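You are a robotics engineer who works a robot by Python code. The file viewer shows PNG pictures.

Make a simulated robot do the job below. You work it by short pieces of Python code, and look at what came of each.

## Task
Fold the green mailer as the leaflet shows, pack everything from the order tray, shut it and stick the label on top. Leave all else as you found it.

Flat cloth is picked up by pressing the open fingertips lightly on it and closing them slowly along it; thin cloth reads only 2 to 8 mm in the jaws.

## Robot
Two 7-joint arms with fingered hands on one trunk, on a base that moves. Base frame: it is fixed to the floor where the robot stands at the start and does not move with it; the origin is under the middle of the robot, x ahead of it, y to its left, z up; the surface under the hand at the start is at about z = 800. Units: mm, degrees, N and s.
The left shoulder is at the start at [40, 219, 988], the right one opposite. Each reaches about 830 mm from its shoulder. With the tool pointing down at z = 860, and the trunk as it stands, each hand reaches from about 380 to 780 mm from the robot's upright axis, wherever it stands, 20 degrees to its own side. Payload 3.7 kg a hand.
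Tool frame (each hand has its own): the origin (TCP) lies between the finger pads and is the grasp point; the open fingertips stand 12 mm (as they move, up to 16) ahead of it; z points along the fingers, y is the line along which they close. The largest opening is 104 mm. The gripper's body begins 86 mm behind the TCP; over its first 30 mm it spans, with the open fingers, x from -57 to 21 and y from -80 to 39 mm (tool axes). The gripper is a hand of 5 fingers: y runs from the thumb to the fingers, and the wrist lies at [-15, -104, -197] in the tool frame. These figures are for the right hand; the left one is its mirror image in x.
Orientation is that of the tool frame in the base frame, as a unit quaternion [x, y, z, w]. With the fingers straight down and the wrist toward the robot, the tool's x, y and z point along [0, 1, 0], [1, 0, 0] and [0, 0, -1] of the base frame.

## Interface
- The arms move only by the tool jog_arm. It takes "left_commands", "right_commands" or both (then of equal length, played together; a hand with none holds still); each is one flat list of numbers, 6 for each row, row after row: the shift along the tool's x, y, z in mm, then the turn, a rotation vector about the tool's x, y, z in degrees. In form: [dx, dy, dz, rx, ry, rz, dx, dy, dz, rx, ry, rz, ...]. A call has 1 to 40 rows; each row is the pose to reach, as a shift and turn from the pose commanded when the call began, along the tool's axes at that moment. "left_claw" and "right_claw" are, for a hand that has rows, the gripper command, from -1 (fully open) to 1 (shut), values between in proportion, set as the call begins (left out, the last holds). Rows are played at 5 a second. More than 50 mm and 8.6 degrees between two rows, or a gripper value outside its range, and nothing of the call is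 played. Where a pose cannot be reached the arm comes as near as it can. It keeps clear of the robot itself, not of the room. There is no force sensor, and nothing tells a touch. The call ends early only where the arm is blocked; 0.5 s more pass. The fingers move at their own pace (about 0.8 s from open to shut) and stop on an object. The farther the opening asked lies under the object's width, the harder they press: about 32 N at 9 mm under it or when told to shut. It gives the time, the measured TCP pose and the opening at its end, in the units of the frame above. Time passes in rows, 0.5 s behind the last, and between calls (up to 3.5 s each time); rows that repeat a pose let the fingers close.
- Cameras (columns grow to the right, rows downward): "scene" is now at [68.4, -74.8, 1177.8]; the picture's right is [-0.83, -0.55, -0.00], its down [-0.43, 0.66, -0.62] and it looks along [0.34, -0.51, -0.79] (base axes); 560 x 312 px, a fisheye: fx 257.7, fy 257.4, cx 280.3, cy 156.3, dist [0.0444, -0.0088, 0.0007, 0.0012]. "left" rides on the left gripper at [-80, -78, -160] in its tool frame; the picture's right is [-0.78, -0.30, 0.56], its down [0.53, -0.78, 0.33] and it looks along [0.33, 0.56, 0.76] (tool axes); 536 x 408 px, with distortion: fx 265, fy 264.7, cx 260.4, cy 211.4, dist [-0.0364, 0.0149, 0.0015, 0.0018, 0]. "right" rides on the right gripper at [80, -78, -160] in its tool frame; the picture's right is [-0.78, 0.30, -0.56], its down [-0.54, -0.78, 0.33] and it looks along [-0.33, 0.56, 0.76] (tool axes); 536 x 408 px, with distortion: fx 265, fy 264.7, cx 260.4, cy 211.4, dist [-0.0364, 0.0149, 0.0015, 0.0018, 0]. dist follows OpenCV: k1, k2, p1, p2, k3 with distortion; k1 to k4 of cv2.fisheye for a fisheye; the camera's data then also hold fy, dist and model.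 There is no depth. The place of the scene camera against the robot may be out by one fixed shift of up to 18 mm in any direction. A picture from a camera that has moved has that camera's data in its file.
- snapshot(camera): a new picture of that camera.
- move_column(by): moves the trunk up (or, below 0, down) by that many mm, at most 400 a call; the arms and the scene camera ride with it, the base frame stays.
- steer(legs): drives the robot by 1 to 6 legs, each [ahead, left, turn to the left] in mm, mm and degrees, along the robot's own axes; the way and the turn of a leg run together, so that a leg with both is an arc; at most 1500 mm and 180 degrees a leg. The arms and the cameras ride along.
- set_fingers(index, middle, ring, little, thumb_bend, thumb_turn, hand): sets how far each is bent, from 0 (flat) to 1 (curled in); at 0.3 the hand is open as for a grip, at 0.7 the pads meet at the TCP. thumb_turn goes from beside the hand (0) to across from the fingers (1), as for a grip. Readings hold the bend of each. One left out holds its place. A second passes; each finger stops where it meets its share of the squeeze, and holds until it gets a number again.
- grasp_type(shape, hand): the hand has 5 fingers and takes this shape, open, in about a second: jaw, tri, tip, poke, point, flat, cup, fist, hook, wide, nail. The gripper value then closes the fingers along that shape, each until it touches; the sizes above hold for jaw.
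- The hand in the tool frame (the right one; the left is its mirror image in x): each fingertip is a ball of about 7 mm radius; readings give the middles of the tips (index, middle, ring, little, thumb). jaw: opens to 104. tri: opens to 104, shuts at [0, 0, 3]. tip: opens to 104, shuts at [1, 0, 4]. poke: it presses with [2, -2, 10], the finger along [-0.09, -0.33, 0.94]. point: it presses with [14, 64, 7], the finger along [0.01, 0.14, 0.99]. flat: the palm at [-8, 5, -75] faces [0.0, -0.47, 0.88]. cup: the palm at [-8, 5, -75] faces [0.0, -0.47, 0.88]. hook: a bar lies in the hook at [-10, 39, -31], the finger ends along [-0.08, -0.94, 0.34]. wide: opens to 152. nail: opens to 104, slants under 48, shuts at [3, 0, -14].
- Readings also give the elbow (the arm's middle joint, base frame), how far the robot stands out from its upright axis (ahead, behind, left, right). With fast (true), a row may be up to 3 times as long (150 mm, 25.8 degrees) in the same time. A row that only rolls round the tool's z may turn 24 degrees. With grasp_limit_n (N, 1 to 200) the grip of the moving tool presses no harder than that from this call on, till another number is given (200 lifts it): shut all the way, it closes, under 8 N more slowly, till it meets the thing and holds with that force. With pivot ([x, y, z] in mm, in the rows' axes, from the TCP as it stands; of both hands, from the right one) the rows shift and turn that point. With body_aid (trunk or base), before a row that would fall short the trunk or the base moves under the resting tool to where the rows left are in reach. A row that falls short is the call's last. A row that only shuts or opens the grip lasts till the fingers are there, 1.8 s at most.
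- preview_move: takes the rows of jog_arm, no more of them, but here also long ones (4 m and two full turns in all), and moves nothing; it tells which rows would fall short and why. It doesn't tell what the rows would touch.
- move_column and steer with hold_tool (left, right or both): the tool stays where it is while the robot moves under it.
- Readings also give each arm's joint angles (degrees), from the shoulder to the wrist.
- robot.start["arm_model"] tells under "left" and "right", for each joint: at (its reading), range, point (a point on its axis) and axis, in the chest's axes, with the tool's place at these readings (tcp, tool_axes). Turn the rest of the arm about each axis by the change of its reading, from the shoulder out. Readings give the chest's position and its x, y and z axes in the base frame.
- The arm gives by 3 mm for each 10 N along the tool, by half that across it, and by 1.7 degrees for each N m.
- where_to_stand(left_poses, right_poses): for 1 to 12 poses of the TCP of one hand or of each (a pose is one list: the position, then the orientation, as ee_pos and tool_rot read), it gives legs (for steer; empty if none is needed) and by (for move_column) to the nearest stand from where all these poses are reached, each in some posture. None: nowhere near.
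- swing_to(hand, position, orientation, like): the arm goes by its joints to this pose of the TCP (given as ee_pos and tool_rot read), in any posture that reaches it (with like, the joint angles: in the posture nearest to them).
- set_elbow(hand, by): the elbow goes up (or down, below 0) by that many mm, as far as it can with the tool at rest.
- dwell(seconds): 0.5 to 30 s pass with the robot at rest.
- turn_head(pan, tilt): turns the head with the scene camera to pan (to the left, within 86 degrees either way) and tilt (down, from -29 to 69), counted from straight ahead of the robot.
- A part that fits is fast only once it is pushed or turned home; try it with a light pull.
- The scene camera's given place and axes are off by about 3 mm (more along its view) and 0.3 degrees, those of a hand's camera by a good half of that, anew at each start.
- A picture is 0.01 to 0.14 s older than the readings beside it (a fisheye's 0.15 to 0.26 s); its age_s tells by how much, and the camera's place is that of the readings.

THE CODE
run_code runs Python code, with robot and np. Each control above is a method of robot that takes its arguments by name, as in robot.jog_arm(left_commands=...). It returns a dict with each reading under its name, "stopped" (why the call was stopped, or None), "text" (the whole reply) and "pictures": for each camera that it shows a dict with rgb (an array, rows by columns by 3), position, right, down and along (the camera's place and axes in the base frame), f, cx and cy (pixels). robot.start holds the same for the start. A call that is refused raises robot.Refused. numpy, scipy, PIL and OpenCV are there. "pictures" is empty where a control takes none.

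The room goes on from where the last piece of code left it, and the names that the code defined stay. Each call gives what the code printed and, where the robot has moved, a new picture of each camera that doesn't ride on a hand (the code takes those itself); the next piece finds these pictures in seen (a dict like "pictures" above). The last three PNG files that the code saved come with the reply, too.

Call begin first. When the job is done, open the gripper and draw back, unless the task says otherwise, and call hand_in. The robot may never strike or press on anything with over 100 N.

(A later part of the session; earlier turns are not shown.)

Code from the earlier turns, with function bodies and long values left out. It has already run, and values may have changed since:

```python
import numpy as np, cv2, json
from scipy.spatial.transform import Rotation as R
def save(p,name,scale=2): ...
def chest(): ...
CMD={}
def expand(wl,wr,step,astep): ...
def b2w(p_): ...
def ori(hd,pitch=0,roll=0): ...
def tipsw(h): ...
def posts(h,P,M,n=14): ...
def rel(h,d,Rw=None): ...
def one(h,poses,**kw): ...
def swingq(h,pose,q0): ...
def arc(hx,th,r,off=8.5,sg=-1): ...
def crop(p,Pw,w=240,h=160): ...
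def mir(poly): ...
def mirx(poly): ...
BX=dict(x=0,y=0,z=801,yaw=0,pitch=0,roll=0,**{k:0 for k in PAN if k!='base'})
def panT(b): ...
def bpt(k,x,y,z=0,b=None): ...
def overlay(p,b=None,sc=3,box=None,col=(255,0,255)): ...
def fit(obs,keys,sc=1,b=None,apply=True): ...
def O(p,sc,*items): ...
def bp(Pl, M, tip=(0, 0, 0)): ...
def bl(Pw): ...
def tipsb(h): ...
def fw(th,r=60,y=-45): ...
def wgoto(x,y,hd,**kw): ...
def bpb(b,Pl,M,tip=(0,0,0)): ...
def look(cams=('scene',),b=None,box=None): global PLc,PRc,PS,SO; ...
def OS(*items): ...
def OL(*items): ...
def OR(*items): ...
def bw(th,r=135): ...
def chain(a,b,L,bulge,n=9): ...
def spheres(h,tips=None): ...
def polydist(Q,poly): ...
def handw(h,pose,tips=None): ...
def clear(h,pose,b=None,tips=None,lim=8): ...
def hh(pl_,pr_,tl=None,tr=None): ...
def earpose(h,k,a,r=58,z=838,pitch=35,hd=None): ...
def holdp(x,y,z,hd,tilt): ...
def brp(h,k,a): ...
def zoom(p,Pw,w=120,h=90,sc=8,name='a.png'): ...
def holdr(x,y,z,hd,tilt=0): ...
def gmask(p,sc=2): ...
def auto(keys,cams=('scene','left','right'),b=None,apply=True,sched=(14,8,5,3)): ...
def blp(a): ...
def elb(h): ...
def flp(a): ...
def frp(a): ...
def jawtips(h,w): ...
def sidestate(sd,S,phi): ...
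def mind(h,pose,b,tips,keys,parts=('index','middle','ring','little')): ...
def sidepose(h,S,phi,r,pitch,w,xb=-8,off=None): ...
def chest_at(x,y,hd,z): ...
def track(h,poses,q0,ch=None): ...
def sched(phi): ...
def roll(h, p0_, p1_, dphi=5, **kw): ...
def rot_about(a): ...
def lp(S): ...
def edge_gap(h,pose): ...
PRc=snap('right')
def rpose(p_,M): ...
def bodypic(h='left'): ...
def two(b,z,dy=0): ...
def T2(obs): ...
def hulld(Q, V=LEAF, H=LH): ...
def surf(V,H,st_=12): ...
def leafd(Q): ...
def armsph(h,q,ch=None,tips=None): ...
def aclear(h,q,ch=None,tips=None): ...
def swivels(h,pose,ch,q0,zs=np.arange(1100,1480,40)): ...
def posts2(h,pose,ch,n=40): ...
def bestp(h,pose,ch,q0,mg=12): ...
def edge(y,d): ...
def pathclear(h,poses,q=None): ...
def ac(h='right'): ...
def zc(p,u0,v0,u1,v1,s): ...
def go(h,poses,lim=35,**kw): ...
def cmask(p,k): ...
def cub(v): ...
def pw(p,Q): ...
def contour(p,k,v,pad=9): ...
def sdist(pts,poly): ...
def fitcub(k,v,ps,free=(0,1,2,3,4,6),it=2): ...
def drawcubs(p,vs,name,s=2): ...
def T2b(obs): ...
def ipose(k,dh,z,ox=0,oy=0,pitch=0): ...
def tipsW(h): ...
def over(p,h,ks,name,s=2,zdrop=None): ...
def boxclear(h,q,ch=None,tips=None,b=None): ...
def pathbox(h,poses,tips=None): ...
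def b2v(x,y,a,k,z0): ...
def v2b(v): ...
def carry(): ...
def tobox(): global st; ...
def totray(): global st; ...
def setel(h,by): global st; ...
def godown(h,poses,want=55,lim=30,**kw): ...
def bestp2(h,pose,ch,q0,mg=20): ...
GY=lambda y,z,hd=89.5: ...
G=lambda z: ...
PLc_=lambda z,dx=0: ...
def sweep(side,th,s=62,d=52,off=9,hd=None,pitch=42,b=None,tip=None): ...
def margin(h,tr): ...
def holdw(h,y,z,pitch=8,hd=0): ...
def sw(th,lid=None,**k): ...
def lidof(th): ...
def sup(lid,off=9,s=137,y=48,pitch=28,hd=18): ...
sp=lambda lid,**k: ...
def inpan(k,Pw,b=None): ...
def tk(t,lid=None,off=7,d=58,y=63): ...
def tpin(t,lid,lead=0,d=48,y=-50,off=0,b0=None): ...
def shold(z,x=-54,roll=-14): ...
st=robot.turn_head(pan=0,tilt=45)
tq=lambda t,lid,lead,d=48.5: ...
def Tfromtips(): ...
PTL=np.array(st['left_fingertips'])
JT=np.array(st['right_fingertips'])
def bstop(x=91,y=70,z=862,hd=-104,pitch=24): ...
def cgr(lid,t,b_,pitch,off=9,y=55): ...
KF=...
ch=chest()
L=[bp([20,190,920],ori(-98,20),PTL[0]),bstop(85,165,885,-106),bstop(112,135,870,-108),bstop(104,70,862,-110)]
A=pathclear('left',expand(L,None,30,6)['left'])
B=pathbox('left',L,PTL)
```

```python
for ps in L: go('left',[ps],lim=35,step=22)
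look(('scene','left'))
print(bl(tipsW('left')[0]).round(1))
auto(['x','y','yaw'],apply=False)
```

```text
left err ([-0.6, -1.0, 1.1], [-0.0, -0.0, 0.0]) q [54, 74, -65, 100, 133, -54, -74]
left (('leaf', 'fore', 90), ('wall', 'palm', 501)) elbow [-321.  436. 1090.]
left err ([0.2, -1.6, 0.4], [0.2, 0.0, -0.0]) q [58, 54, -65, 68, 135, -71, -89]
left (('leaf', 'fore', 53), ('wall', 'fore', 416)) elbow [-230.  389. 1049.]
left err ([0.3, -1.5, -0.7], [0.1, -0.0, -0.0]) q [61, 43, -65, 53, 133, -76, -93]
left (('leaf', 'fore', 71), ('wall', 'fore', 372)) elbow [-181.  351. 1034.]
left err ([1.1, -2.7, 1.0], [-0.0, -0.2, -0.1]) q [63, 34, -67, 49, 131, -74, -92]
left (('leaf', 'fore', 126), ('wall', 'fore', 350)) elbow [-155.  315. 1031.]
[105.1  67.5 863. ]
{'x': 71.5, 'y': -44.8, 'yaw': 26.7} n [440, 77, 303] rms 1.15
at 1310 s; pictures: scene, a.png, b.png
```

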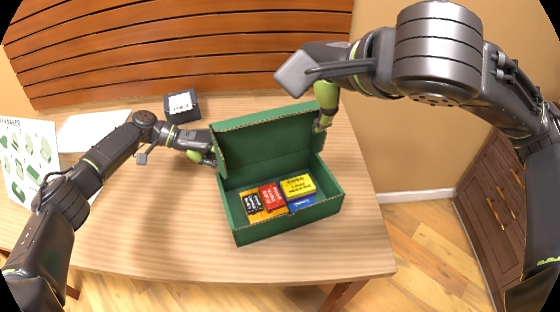

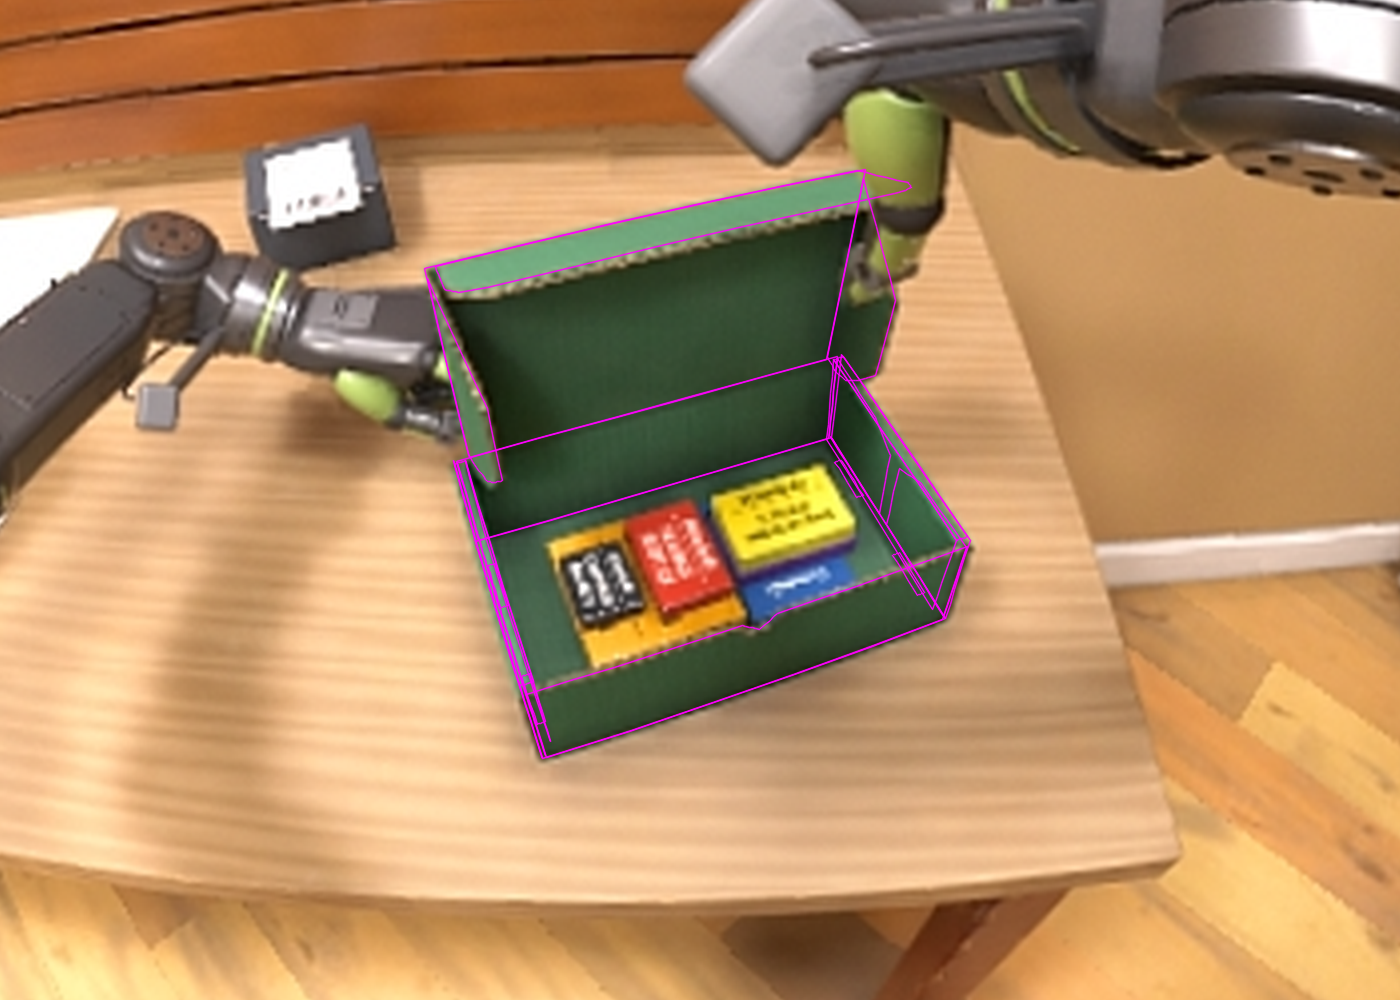

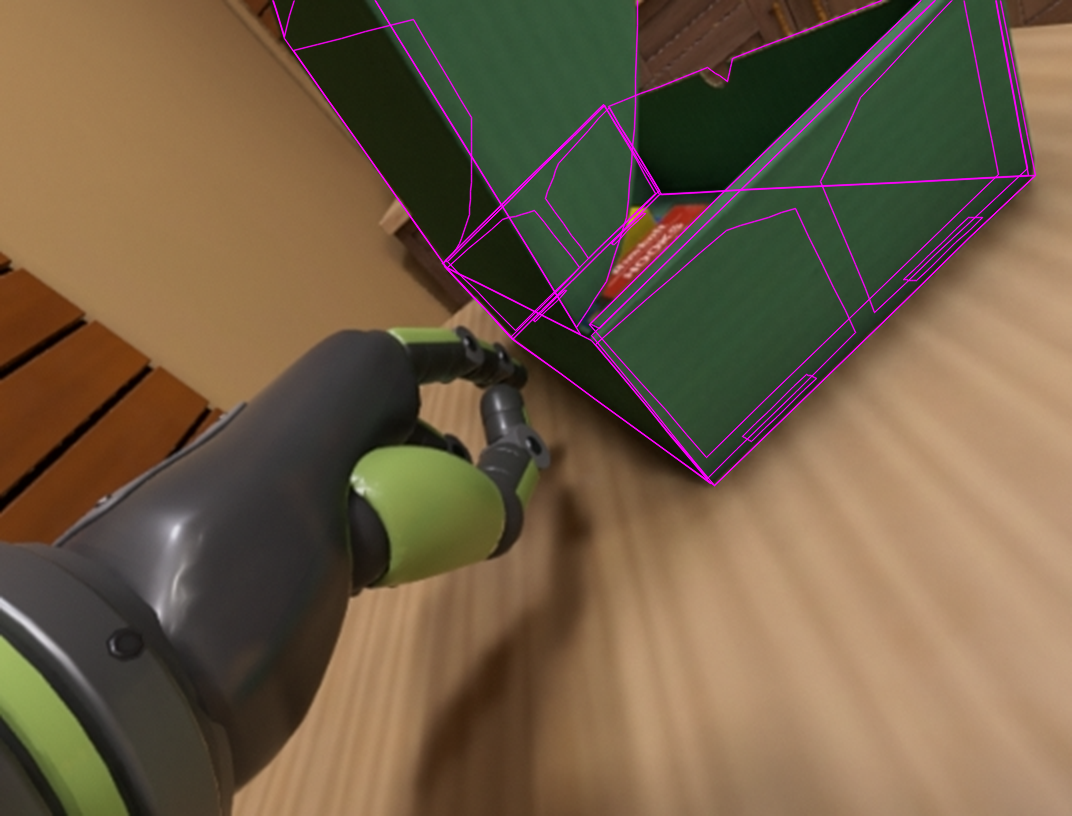

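```python
one('left',[bstop(91,70,860,-110)],step=6)
print(bl(tipsW('left')[0]).round(1))
app=[cgr(9,58,52,-12,off=45)[0],cgr(9,58,52,-12,off=20)[0]]
for r in pathbox('right',app): print(r)
print(bl(b2w(app[0][0])), bl(b2w(CMD['right'][0])))
for k in KF:
    ps,b=cgr(*k); Q=[inpan('lid',b2w(ps[0]+ps[1]@t),b) for t in JT]
    print(k, clear('right',ps,b,JT), Q[:3], hh(CMD['left'],ps,PTL,JT))
```

```text
left err ([-0.7, -1.1, 0.2], [-0.1, -0.0, -0.0]) q [61, 37, -67, 55, 131, -71, -90]
[ 90.4  68.9 860.3]
(((52, 'T', 'middleT'), 231), 0.0, [94, 30, -64, 124, 60, -94, 66])
(((45, 'T', 'middleT'), 211), 0.0, [95, 25, -65, 116, 62, -94, 63])
(((43, 'T', 'thumbT'), 192), 0.0, [95, 20, -66, 106, 65, -94, 59])
(((30, 'T', 'thumbT'), 175), 0.0, [96, 14, -68, 95, 67, -94, 55])
(((27, 'T', 'thumbT'), 161), 0.0, [97, 8, -68, 84, 69, -95, 50])
(((34, 'T', 'thumbT'), 150), 0.0, [98, 1, -69, 70, 71, -95, 44])
(((9, 'T', 'thumbT'), 136), 0.0, [95, 3, -70, 75, 70, -94, 47])
[  66.15303586   55.1        1093.65764765] [ -69.88871309  -21.14957981 1128.4       ]
(9, 58, 52, -12) T/thumbT:0 [array([328.4,  61.1, -28.8]), array([327. ,  43.5, -29.5]), array([331.7,  27.5, -30.4])] (135, 'palm', 'indexT')
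(11, 80, 50, -8) T/thumbT:0 [array([313.2,  61.1, -21.4]), array([311.8,  43.5, -22.1]), array([316.5,  27.5, -22.8])] (124, 'palm', 'indexT')
(14, 100, 48, -5) T/thumbT:0 [array([296.2,  61.1, -20.2]), array([294.8,  43.5, -20.9]), array([299.5,  27.5, -21.6])] (112, 'index', 'indexT')
(30, 104, 47, 6) T/thumbT:0 [array([287.1,  61.1, -18.9]), array([285.6,  43.5, -19.4]), array([290.3,  27.5, -20.6])] (114, 'index', 'indexT')
(45, 106, 45, 14) T/thumbT:0 [array([278.1,  61.1, -16.7]), array([276.6,  43.5, -17.1]), array([281. ,  27.5, -18.8])] (113, 'index', 'indexT')
(56, 107, 44, 18) T/thumbT:0 lid/indexT:4 lid/middleT:4 lid/ringT:7 [array([270.2,  61.1, -12.6]), array([268.7,  43.5, -12.8]), array([272.9,  27.5, -15.1])] (110, 'index', 'indexT')
(62, 107, 44, 21) T/thumbT:0 lid/indexT:2 lid/middleT:2 lid/ringT:4 [array([267.3,  61.1, -10.2]), array([265.7,  43.5, -10.3]), array([269.8,  27.5, -12.7])] (108, 'index', 'indexT')
(70, 107, 44, 29) T/thumbT:0 lid/indexT:2 lid/middleT:2 lid/ringT:4 F/thumbT:6 [array([267.3,  61.1, -10.2]), array([265.7,  43.5, -10.3]), array([269.8,  27.5, -12.7])] (108, 'index', 'indexT')
at 1311 s; pictures: scene
```

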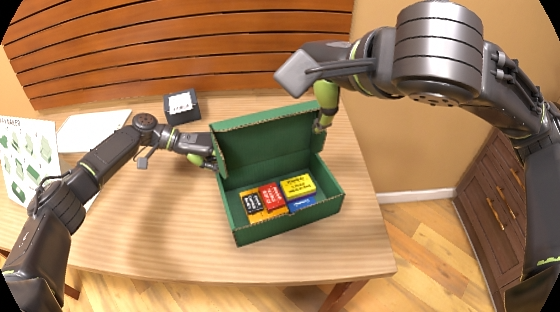

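```python
go('right',[app[0]],step=30); one('right',[app[1]],step=12)
def interp(k0,k1,n): return [tuple(np.array(k0)+(np.array(k1)-np.array(k0))*i/n) for i in range(1,n+1)]
ks=[KF[0]]+interp(KF[0],KF[1],3)+interp(KF[1],KF[2],3)
one('right',[cgr(*k)[0] for k in ks],step=8)
b=dict(BX,lid=14,T=100); look(('scene','left','right'),b)
auto(['lid','T'],b=b,apply=False)
```

```text
right err ([-0.6, -0.4, 0.1], [-0.0, 0.0, -0.2]) q [98, 1, -69, 69, 71, -95, 44]
right (('leaf', 'index', 430), ('wall', 'ring', 398)) elbow [ -33. -264. 1197.]
right err ([1.1, 1.3, -0.5], [-0.0, -0.1, -0.3]) q [95, 3, -70, 75, 70, -95, 48]
Traceback (most recent call last):
  File "code23", line 23, in one
    def one(h,poses,**kw): return play(poses,None,**kw) if h=='left' else play(None,poses,**kw)
                                                                          ~~~~^^^^^^^^^^^^^^^^^
  File "code23", line 4, in play
    out=expand(L,Rr,step,astep); n=len(next(iter(out.values())))
  File "code11", line 20, in expand
    m=max(interp(cur[k],tg[k],step,astep) for k in W)
  File "code11", line 20, in <genexpr>
    m=max(interp(cur[k],tg[k],step,astep) for k in W)
          ~~~~~~^^^^^^^^^^^^^^^^^^^^^^^^^
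TypeError: interp() takes 3 positional arguments but 4 were given
at 1314 s; pictures: scene
```

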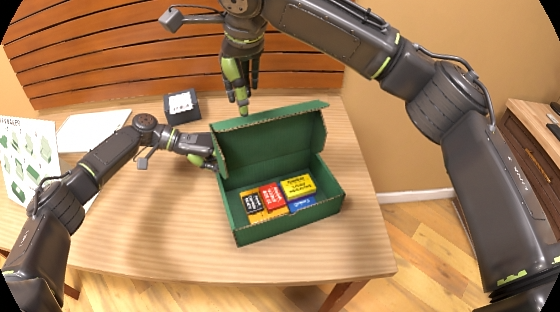

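```python
kint=interp
def interp(A,B,step=30,astep=6):
    (p0_,m0),(p1_,m1)=A,B
    rv=R.from_matrix(m0.T@m1).as_rotvec()
    n=max(1,int(np.ceil(max(np.linalg.norm(p1_-p0_)/step,np.degrees(np.linalg.norm(rv))/astep)-1e-6)))
    return n
ks=[KF[0]]+kint(KF[0],KF[1],3)+kint(KF[1],KF[2],3)
one('right',[cgr(*k)[0] for k in ks],step=8)
b=dict(BX,lid=14,T=100); look(('scene','left','right'),b)
auto(['lid','T'],b=b,apply=False)
```

```text
right err ([-1.4, 0.6, 1.4], [0.1, 0.0, 0.0]) q [89, 10, -74, 93, 62, -90, 58]
{'lid': 14.0, 'T': 98.3} n [437, 86, 194] rms 1.24
at 1316 s; pictures: scene, a.png, b.png, c.png
```

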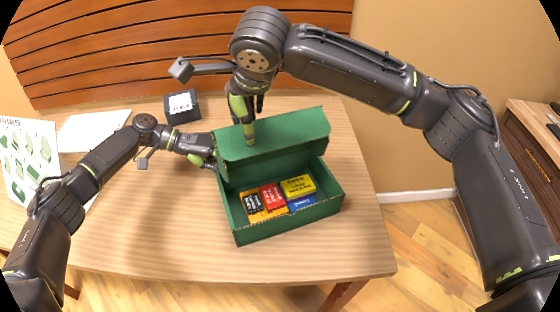

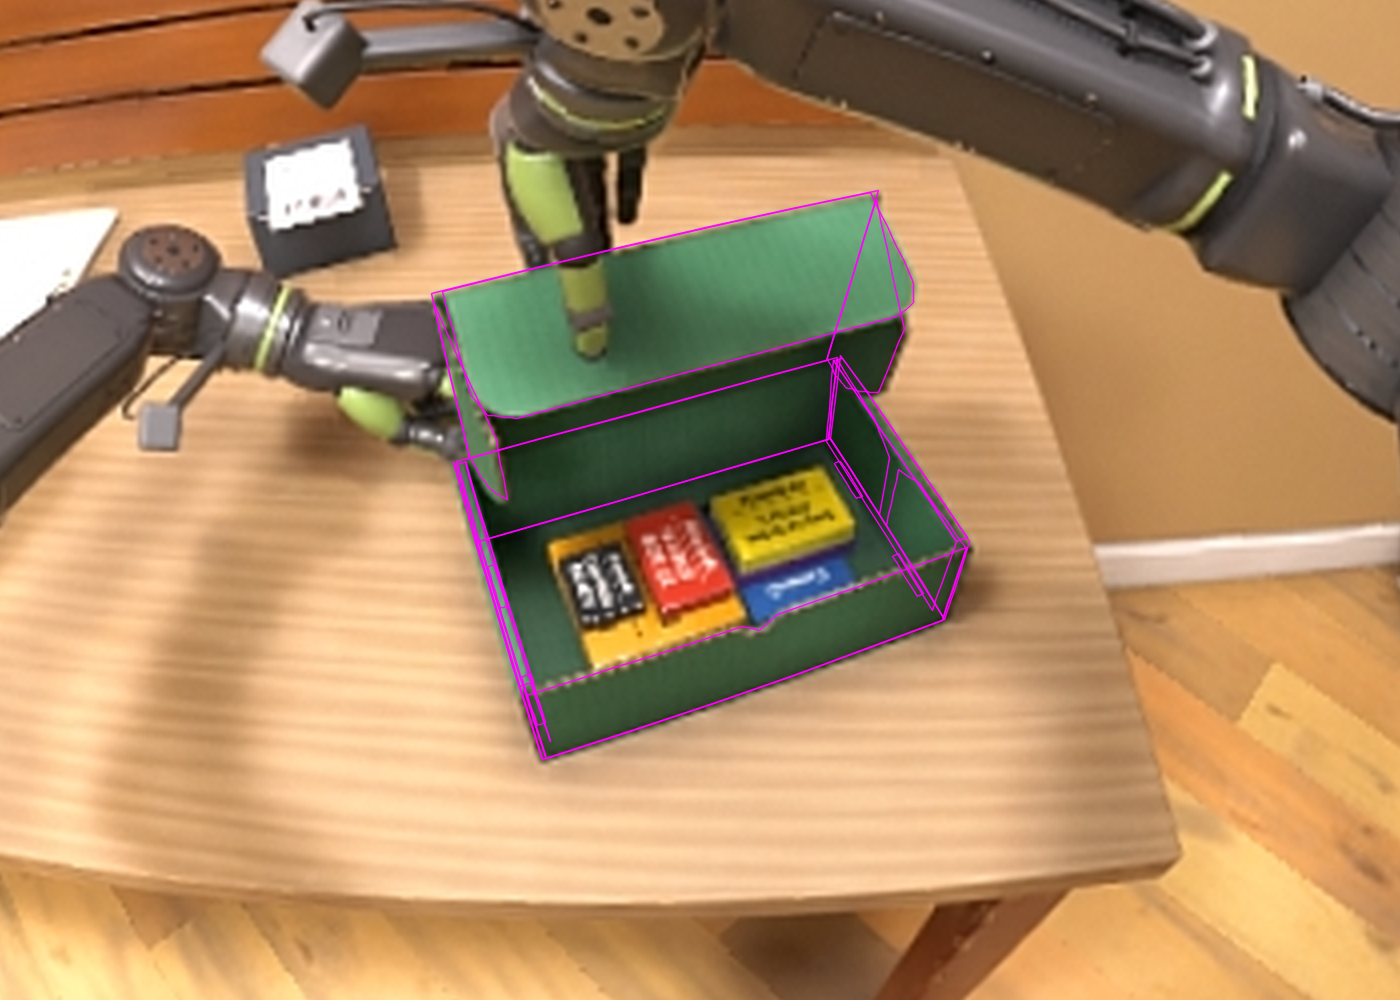

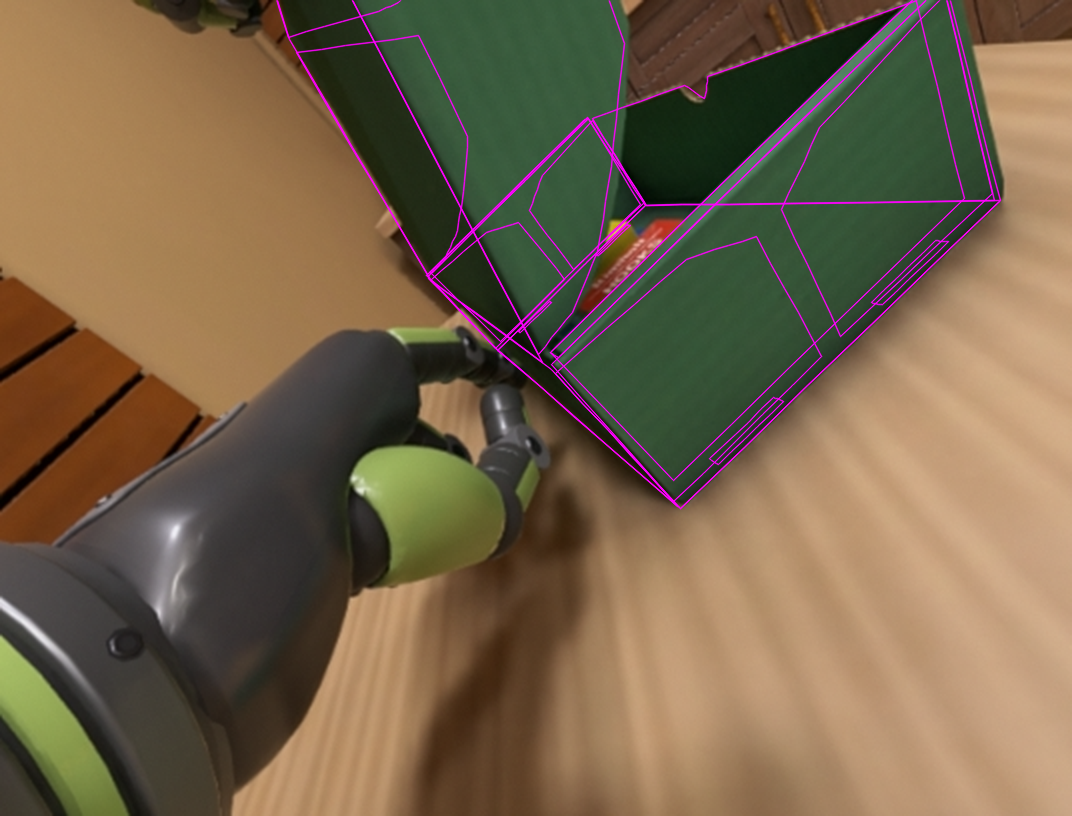

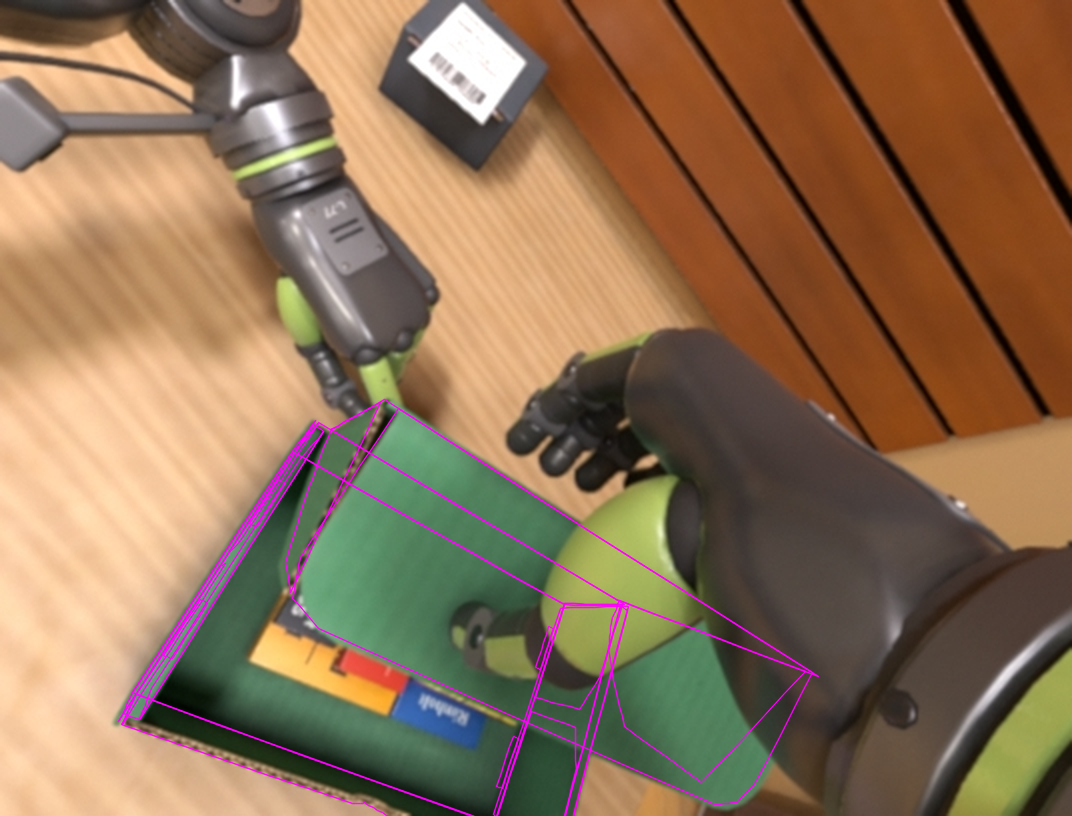

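```python
auto(['lid','T','DL','DR'],b=b,apply=False)
ks=kint(KF[2],KF[3],5)
one('right',[cgr(*k)[0] for k in ks],step=10)
b=dict(BX,lid=30,T=104); look(('scene','left','right'),b)
auto(['lid','T','DL','DR'],b=b,apply=False)
```

```text
{'lid': 14.0, 'T': 98.1, 'DL': 96.8, 'DR': 102.0} n [437, 88, 193] rms 1.2
right err ([-0.8, -0.5, 2.0], [0.2, 0.2, 0.1]) q [85, 16, -77, 112, 49, -88, 69]
{'lid': 29.7, 'T': 105.2, 'DL': 97.2, 'DR': 101.9} n [386, 149, 189] rms 1.37
at 1317 s; pictures: scene, a.png, b.png, c.png
```

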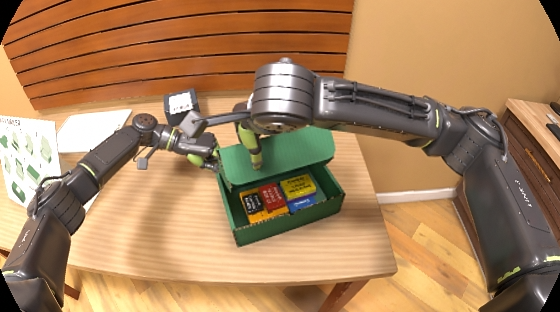

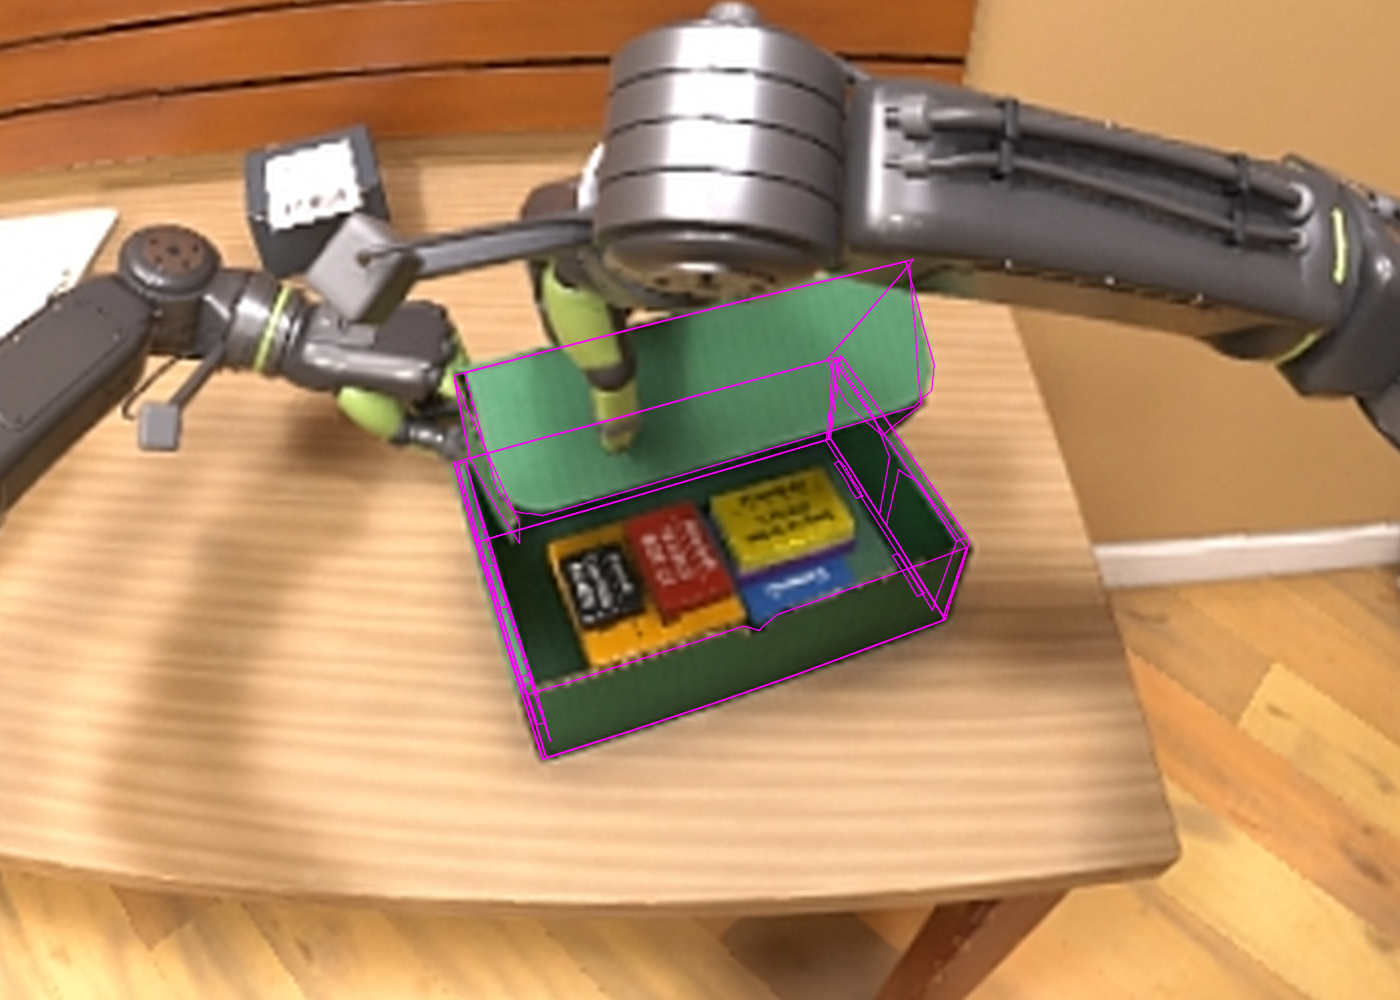

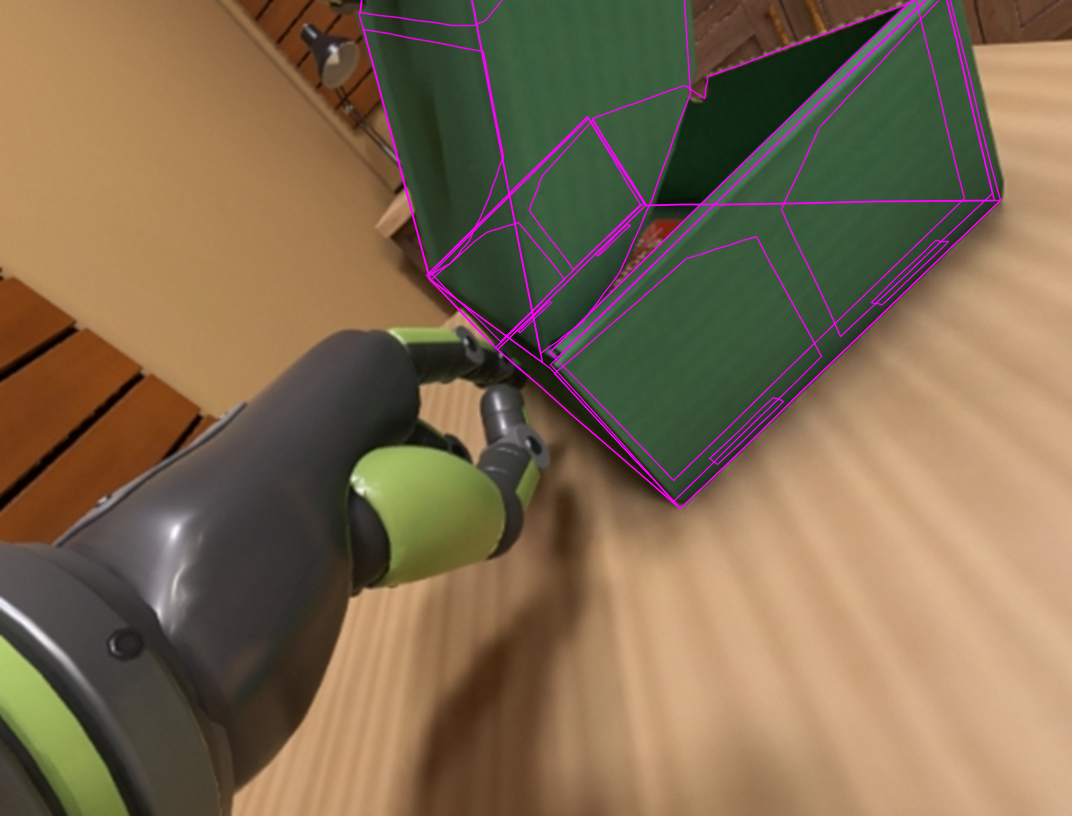

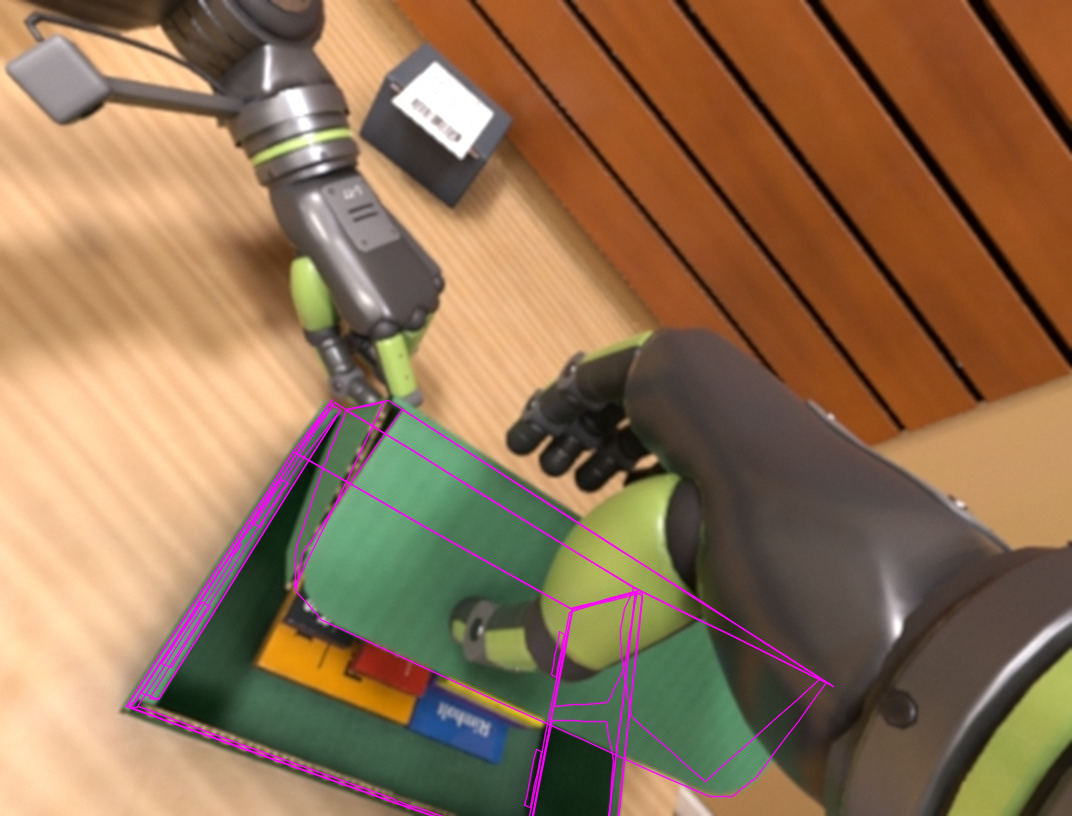

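```python
BX.update(DL=97,DR=102)
ks=kint(KF[3],KF[4],5)+kint(KF[4],KF[5],4)
one('right',[cgr(*k)[0] for k in ks],step=10)
b=dict(BX,lid=56,T=107); look(('scene','left','right'),b)
auto(['x','y','yaw','lid','T'],b=b,apply=False)
print(st['right_fingertips'])
```

```text
right err ([-1.2, 0.8, 2.0], [0.0, -0.2, -0.1]) q [77, 22, -88, 128, 24, -88, 82]
{'x': 72.9, 'y': -43.5, 'yaw': 25.3, 'lid': 52.8, 'T': 104.2} n [238, 230, 220] rms 1.26
[[6.9, 36.3, 3.6], [-10.9, 37.1, 4.7], [-27.6, 36.3, -0.1], [-42.6, 39.4, -11.1], [1.1, -36.0, 2.4]]
at 1319 s; pictures: scene, a.png, b.png, c.png
```

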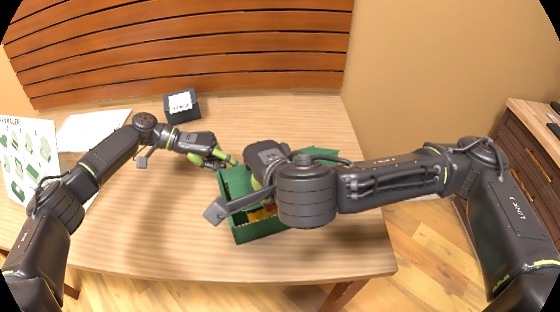

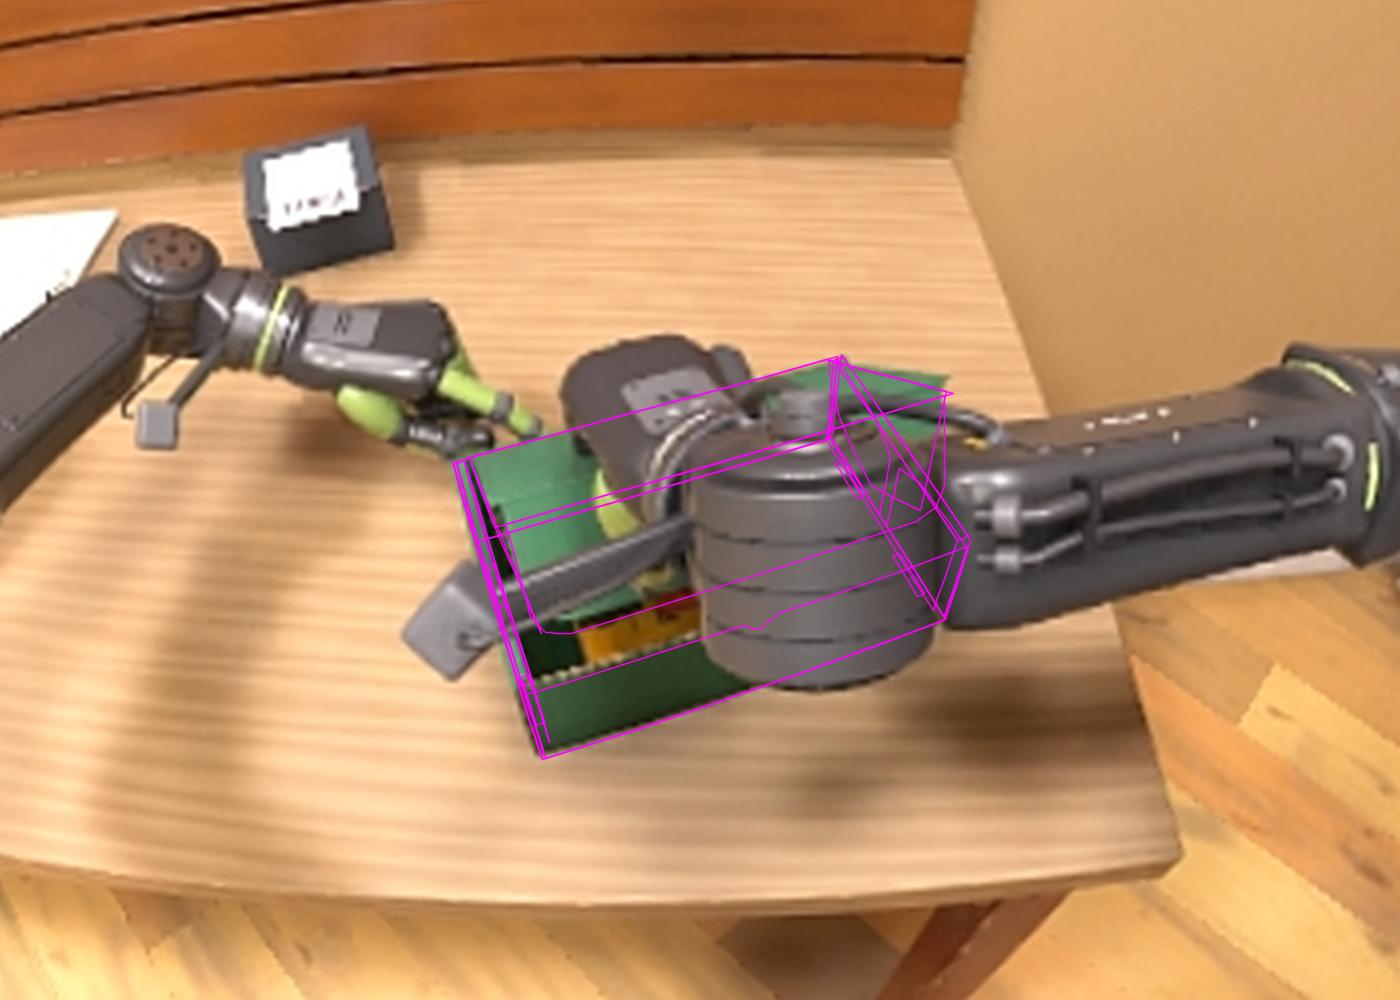

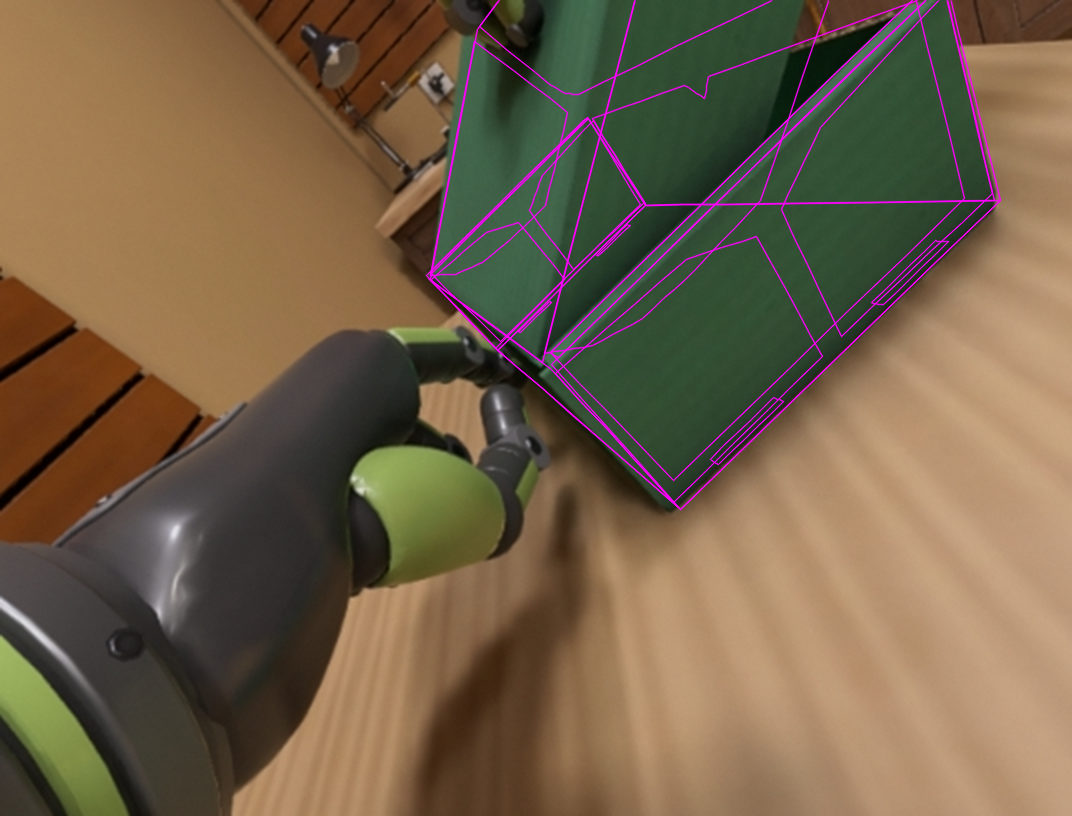

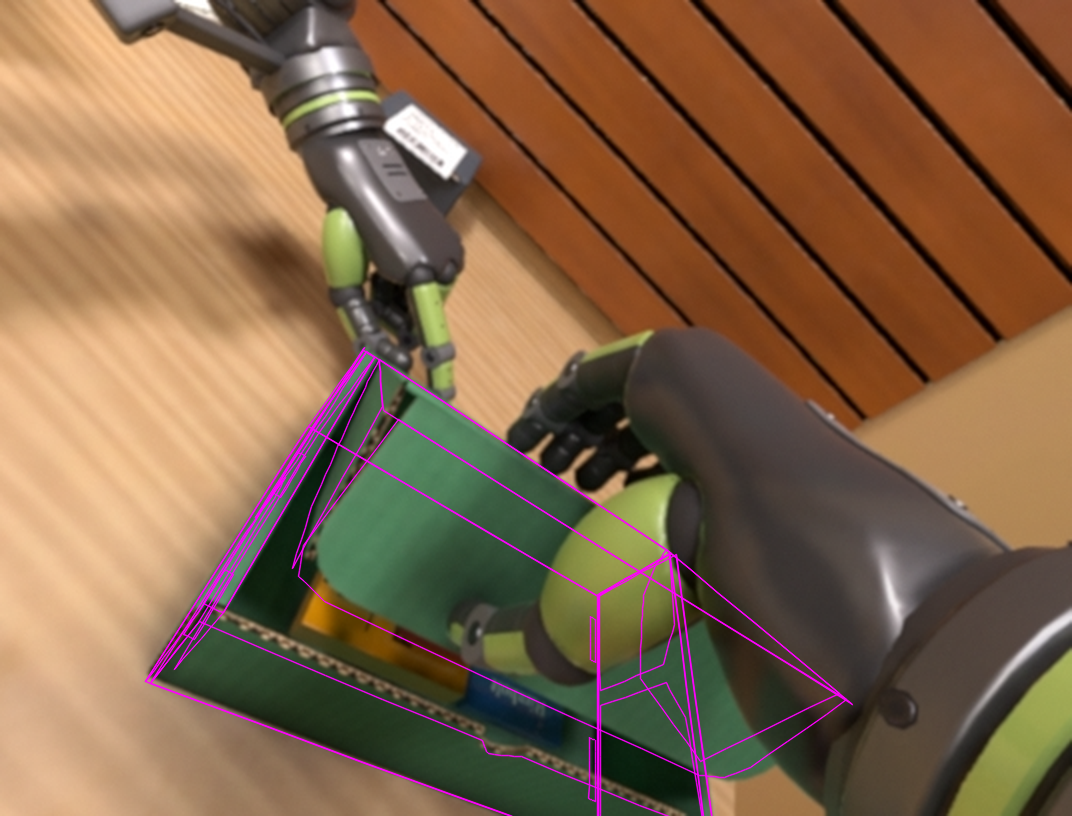

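```python
b=dict(BX,x=72.9,y=-43.5,yaw=25.3,lid=51.5,T=107)
auto(['x','y','yaw','lid','T'],b=b,apply=False,sched=(8,5,3))
look(('scene','left','right'),b)
save(zc(PRc,60,160,460,408,3),'d.png',1)
print([inpan('T',t,b) for t in tipsW('right')[4:]],[inpan('lid',t,b) for t in tipsW('right')[:3]])
```

```text
{'x': 72.7, 'y': -43.7, 'yaw': 25.1, 'lid': 52.5, 'T': 104.5} n [225, 239, 274] rms 1.29
[array([375.5,  55.8, -11.3])] [array([274.5,  62.9,  -3.7]), array([272.8,  45.1,  -4. ]), array([277. ,  28.4,  -6.1])]
at 1319 s; pictures: b.png, c.png, d.png
```

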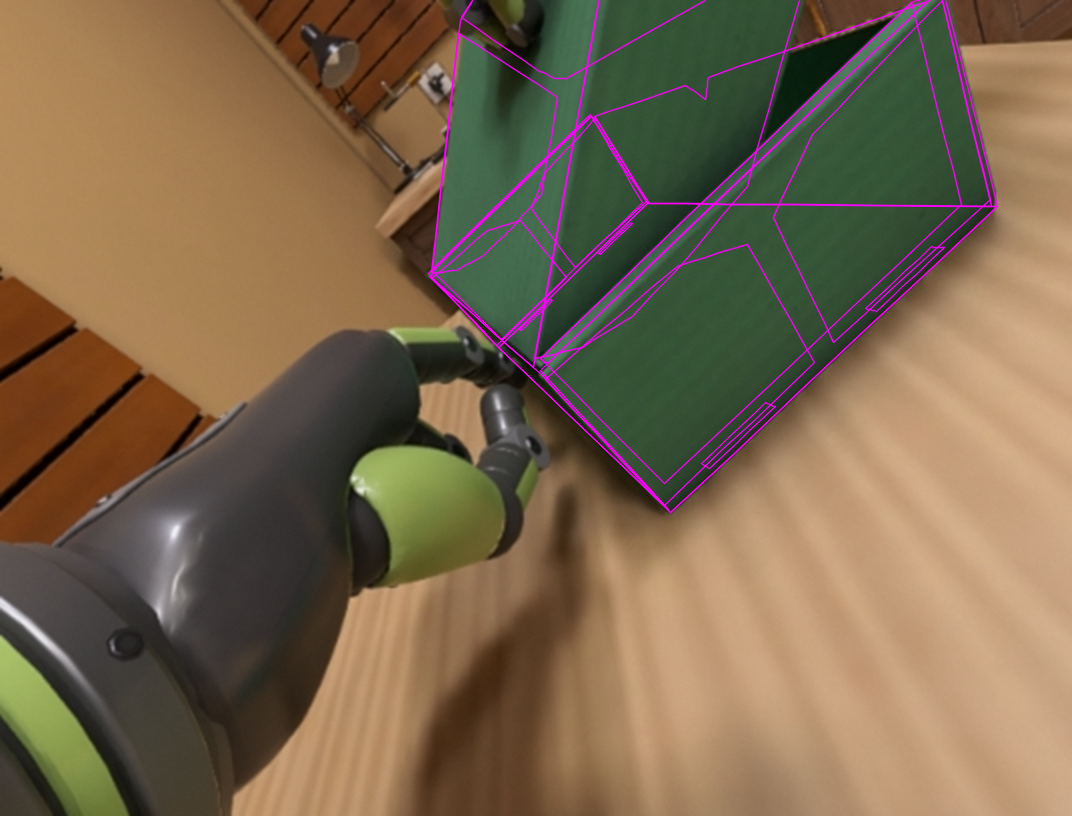

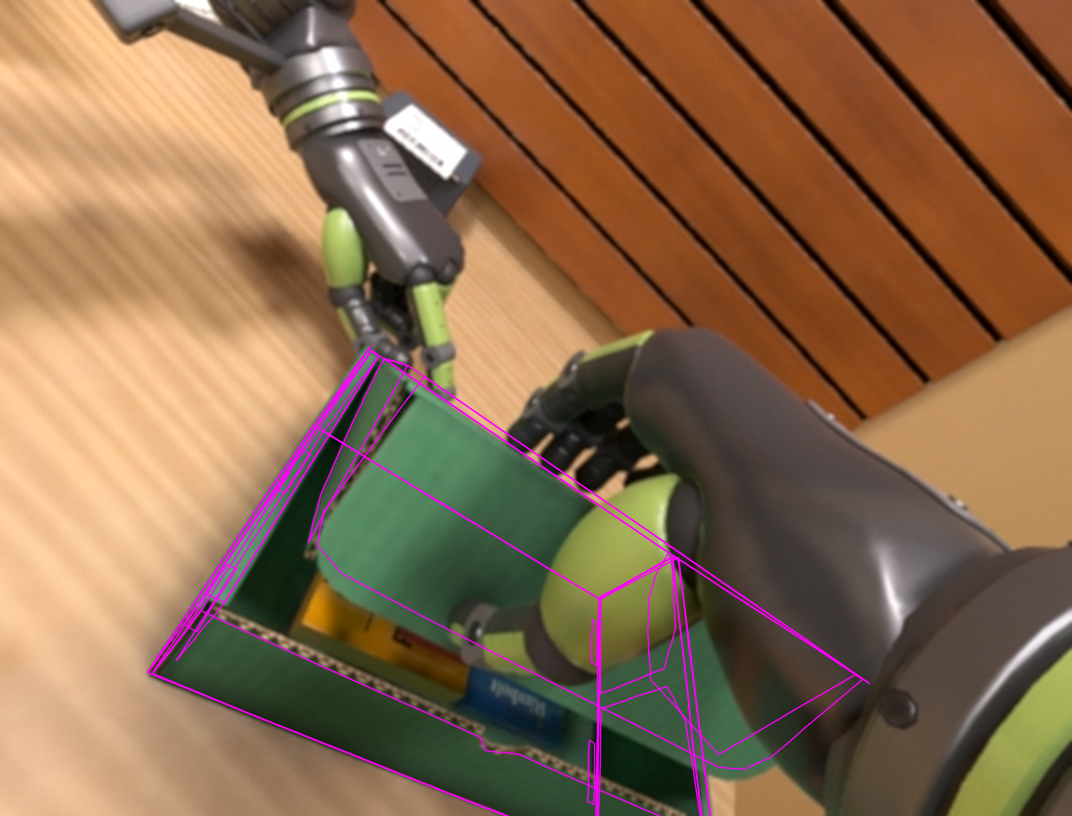

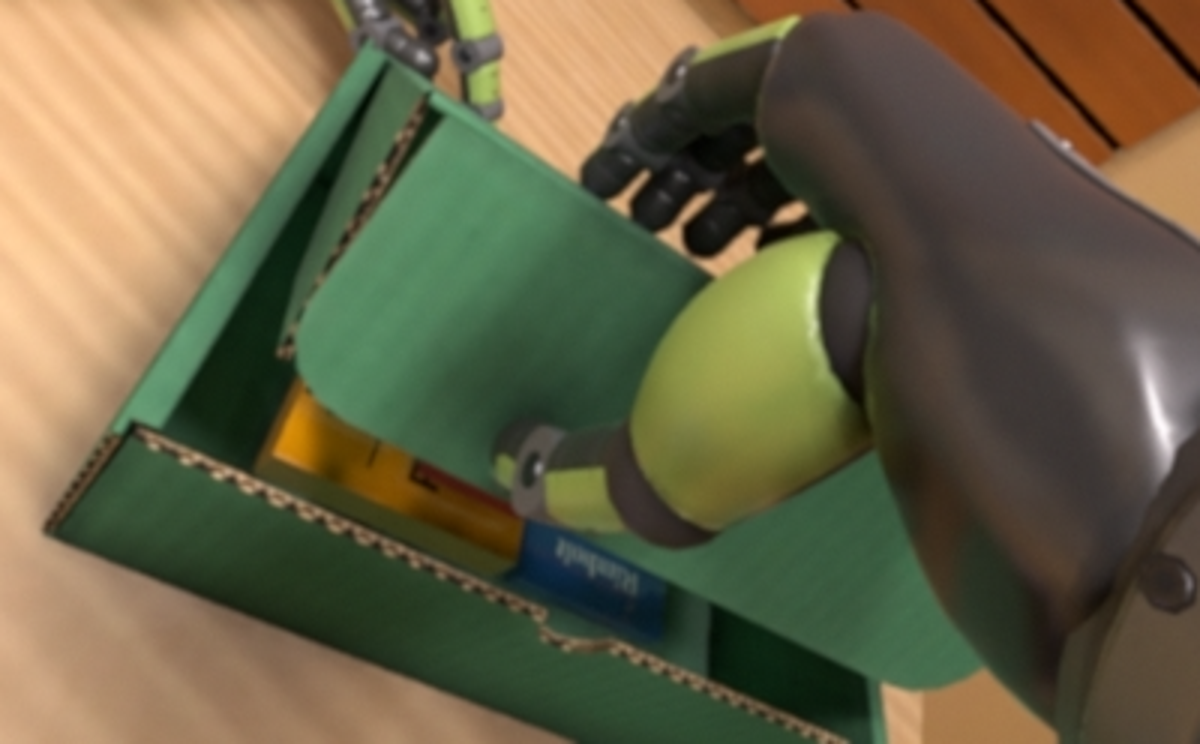

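```python
BX.update(x=72.8,y=-43.6,yaw=25.2)
from scipy.optimize import brentq
def contact(tw,off=8.5,b0=None):
    b=dict(b0 or BX)
    f=lambda l: max(inpan2('lid',t,dict(b,lid=l))[2] for t in tw[:3])+off
    b['lid']=brentq(f,0,120)
    g=lambda t_: inpan2('T',tw[4],dict(b,T=t_))[2]+off
    b['T']=brentq(g,60,150)
    tip=bl(bpt('T',392,0,0,b))
    return round(b['lid'],1),round(b['T'],1),'b',round(inpan2('T',tw[4],b)[0]-320,1),'s',round(inpan2('lid',tw[1],b)[0]-160,1),'tip',tip.round(1)[[0,2]].tolist(),'thumb',bl(tw[4]).round(1)[[0,2]].tolist()
def inpan2(k,Pw,b):
    M,t=panT(b)[k]; return M.T@(np.array(Pw)-t)
print(contact(tipsW('right')))
b=dict(BX,lid=53.3,T=103.5); look(('scene','left','right'),b)
def tw_of(ps,tips): return np.array([b2w(ps[0]+ps[1]@t) for t in np.array(tips)])
for k in KF[5:]: print(k,contact(tw_of(cgr(*k)[0],st['right_fingertips'])))
```

```text
(53.9, 103.5, 'b', np.float64(49.2), 's', np.float64(112.5), 'tip', [-74.0, 908.0], 'thumb', [-72.9, 932.4])
(56, 107, 44, 18) (53.8, 107.6, 'b', np.float64(49.6), 's', np.float64(109.0), 'tip', [-69.1, 906.6], 'thumb', [-69.8, 930.5])
(62, 107, 44, 21) (61.1, 107.7, 'b', np.float64(46.0), 's', np.float64(105.8), 'tip', [-71.4, 887.0], 'thumb', [-74.4, 914.3])
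(70, 107, 44, 29) (69.1, 107.7, 'b', np.float64(46.0), 's', np.float64(105.8), 'tip', [-71.0, 865.5], 'thumb', [-77.8, 892.1])
at 1319 s; pictures: a.png, b.png, c.png
```

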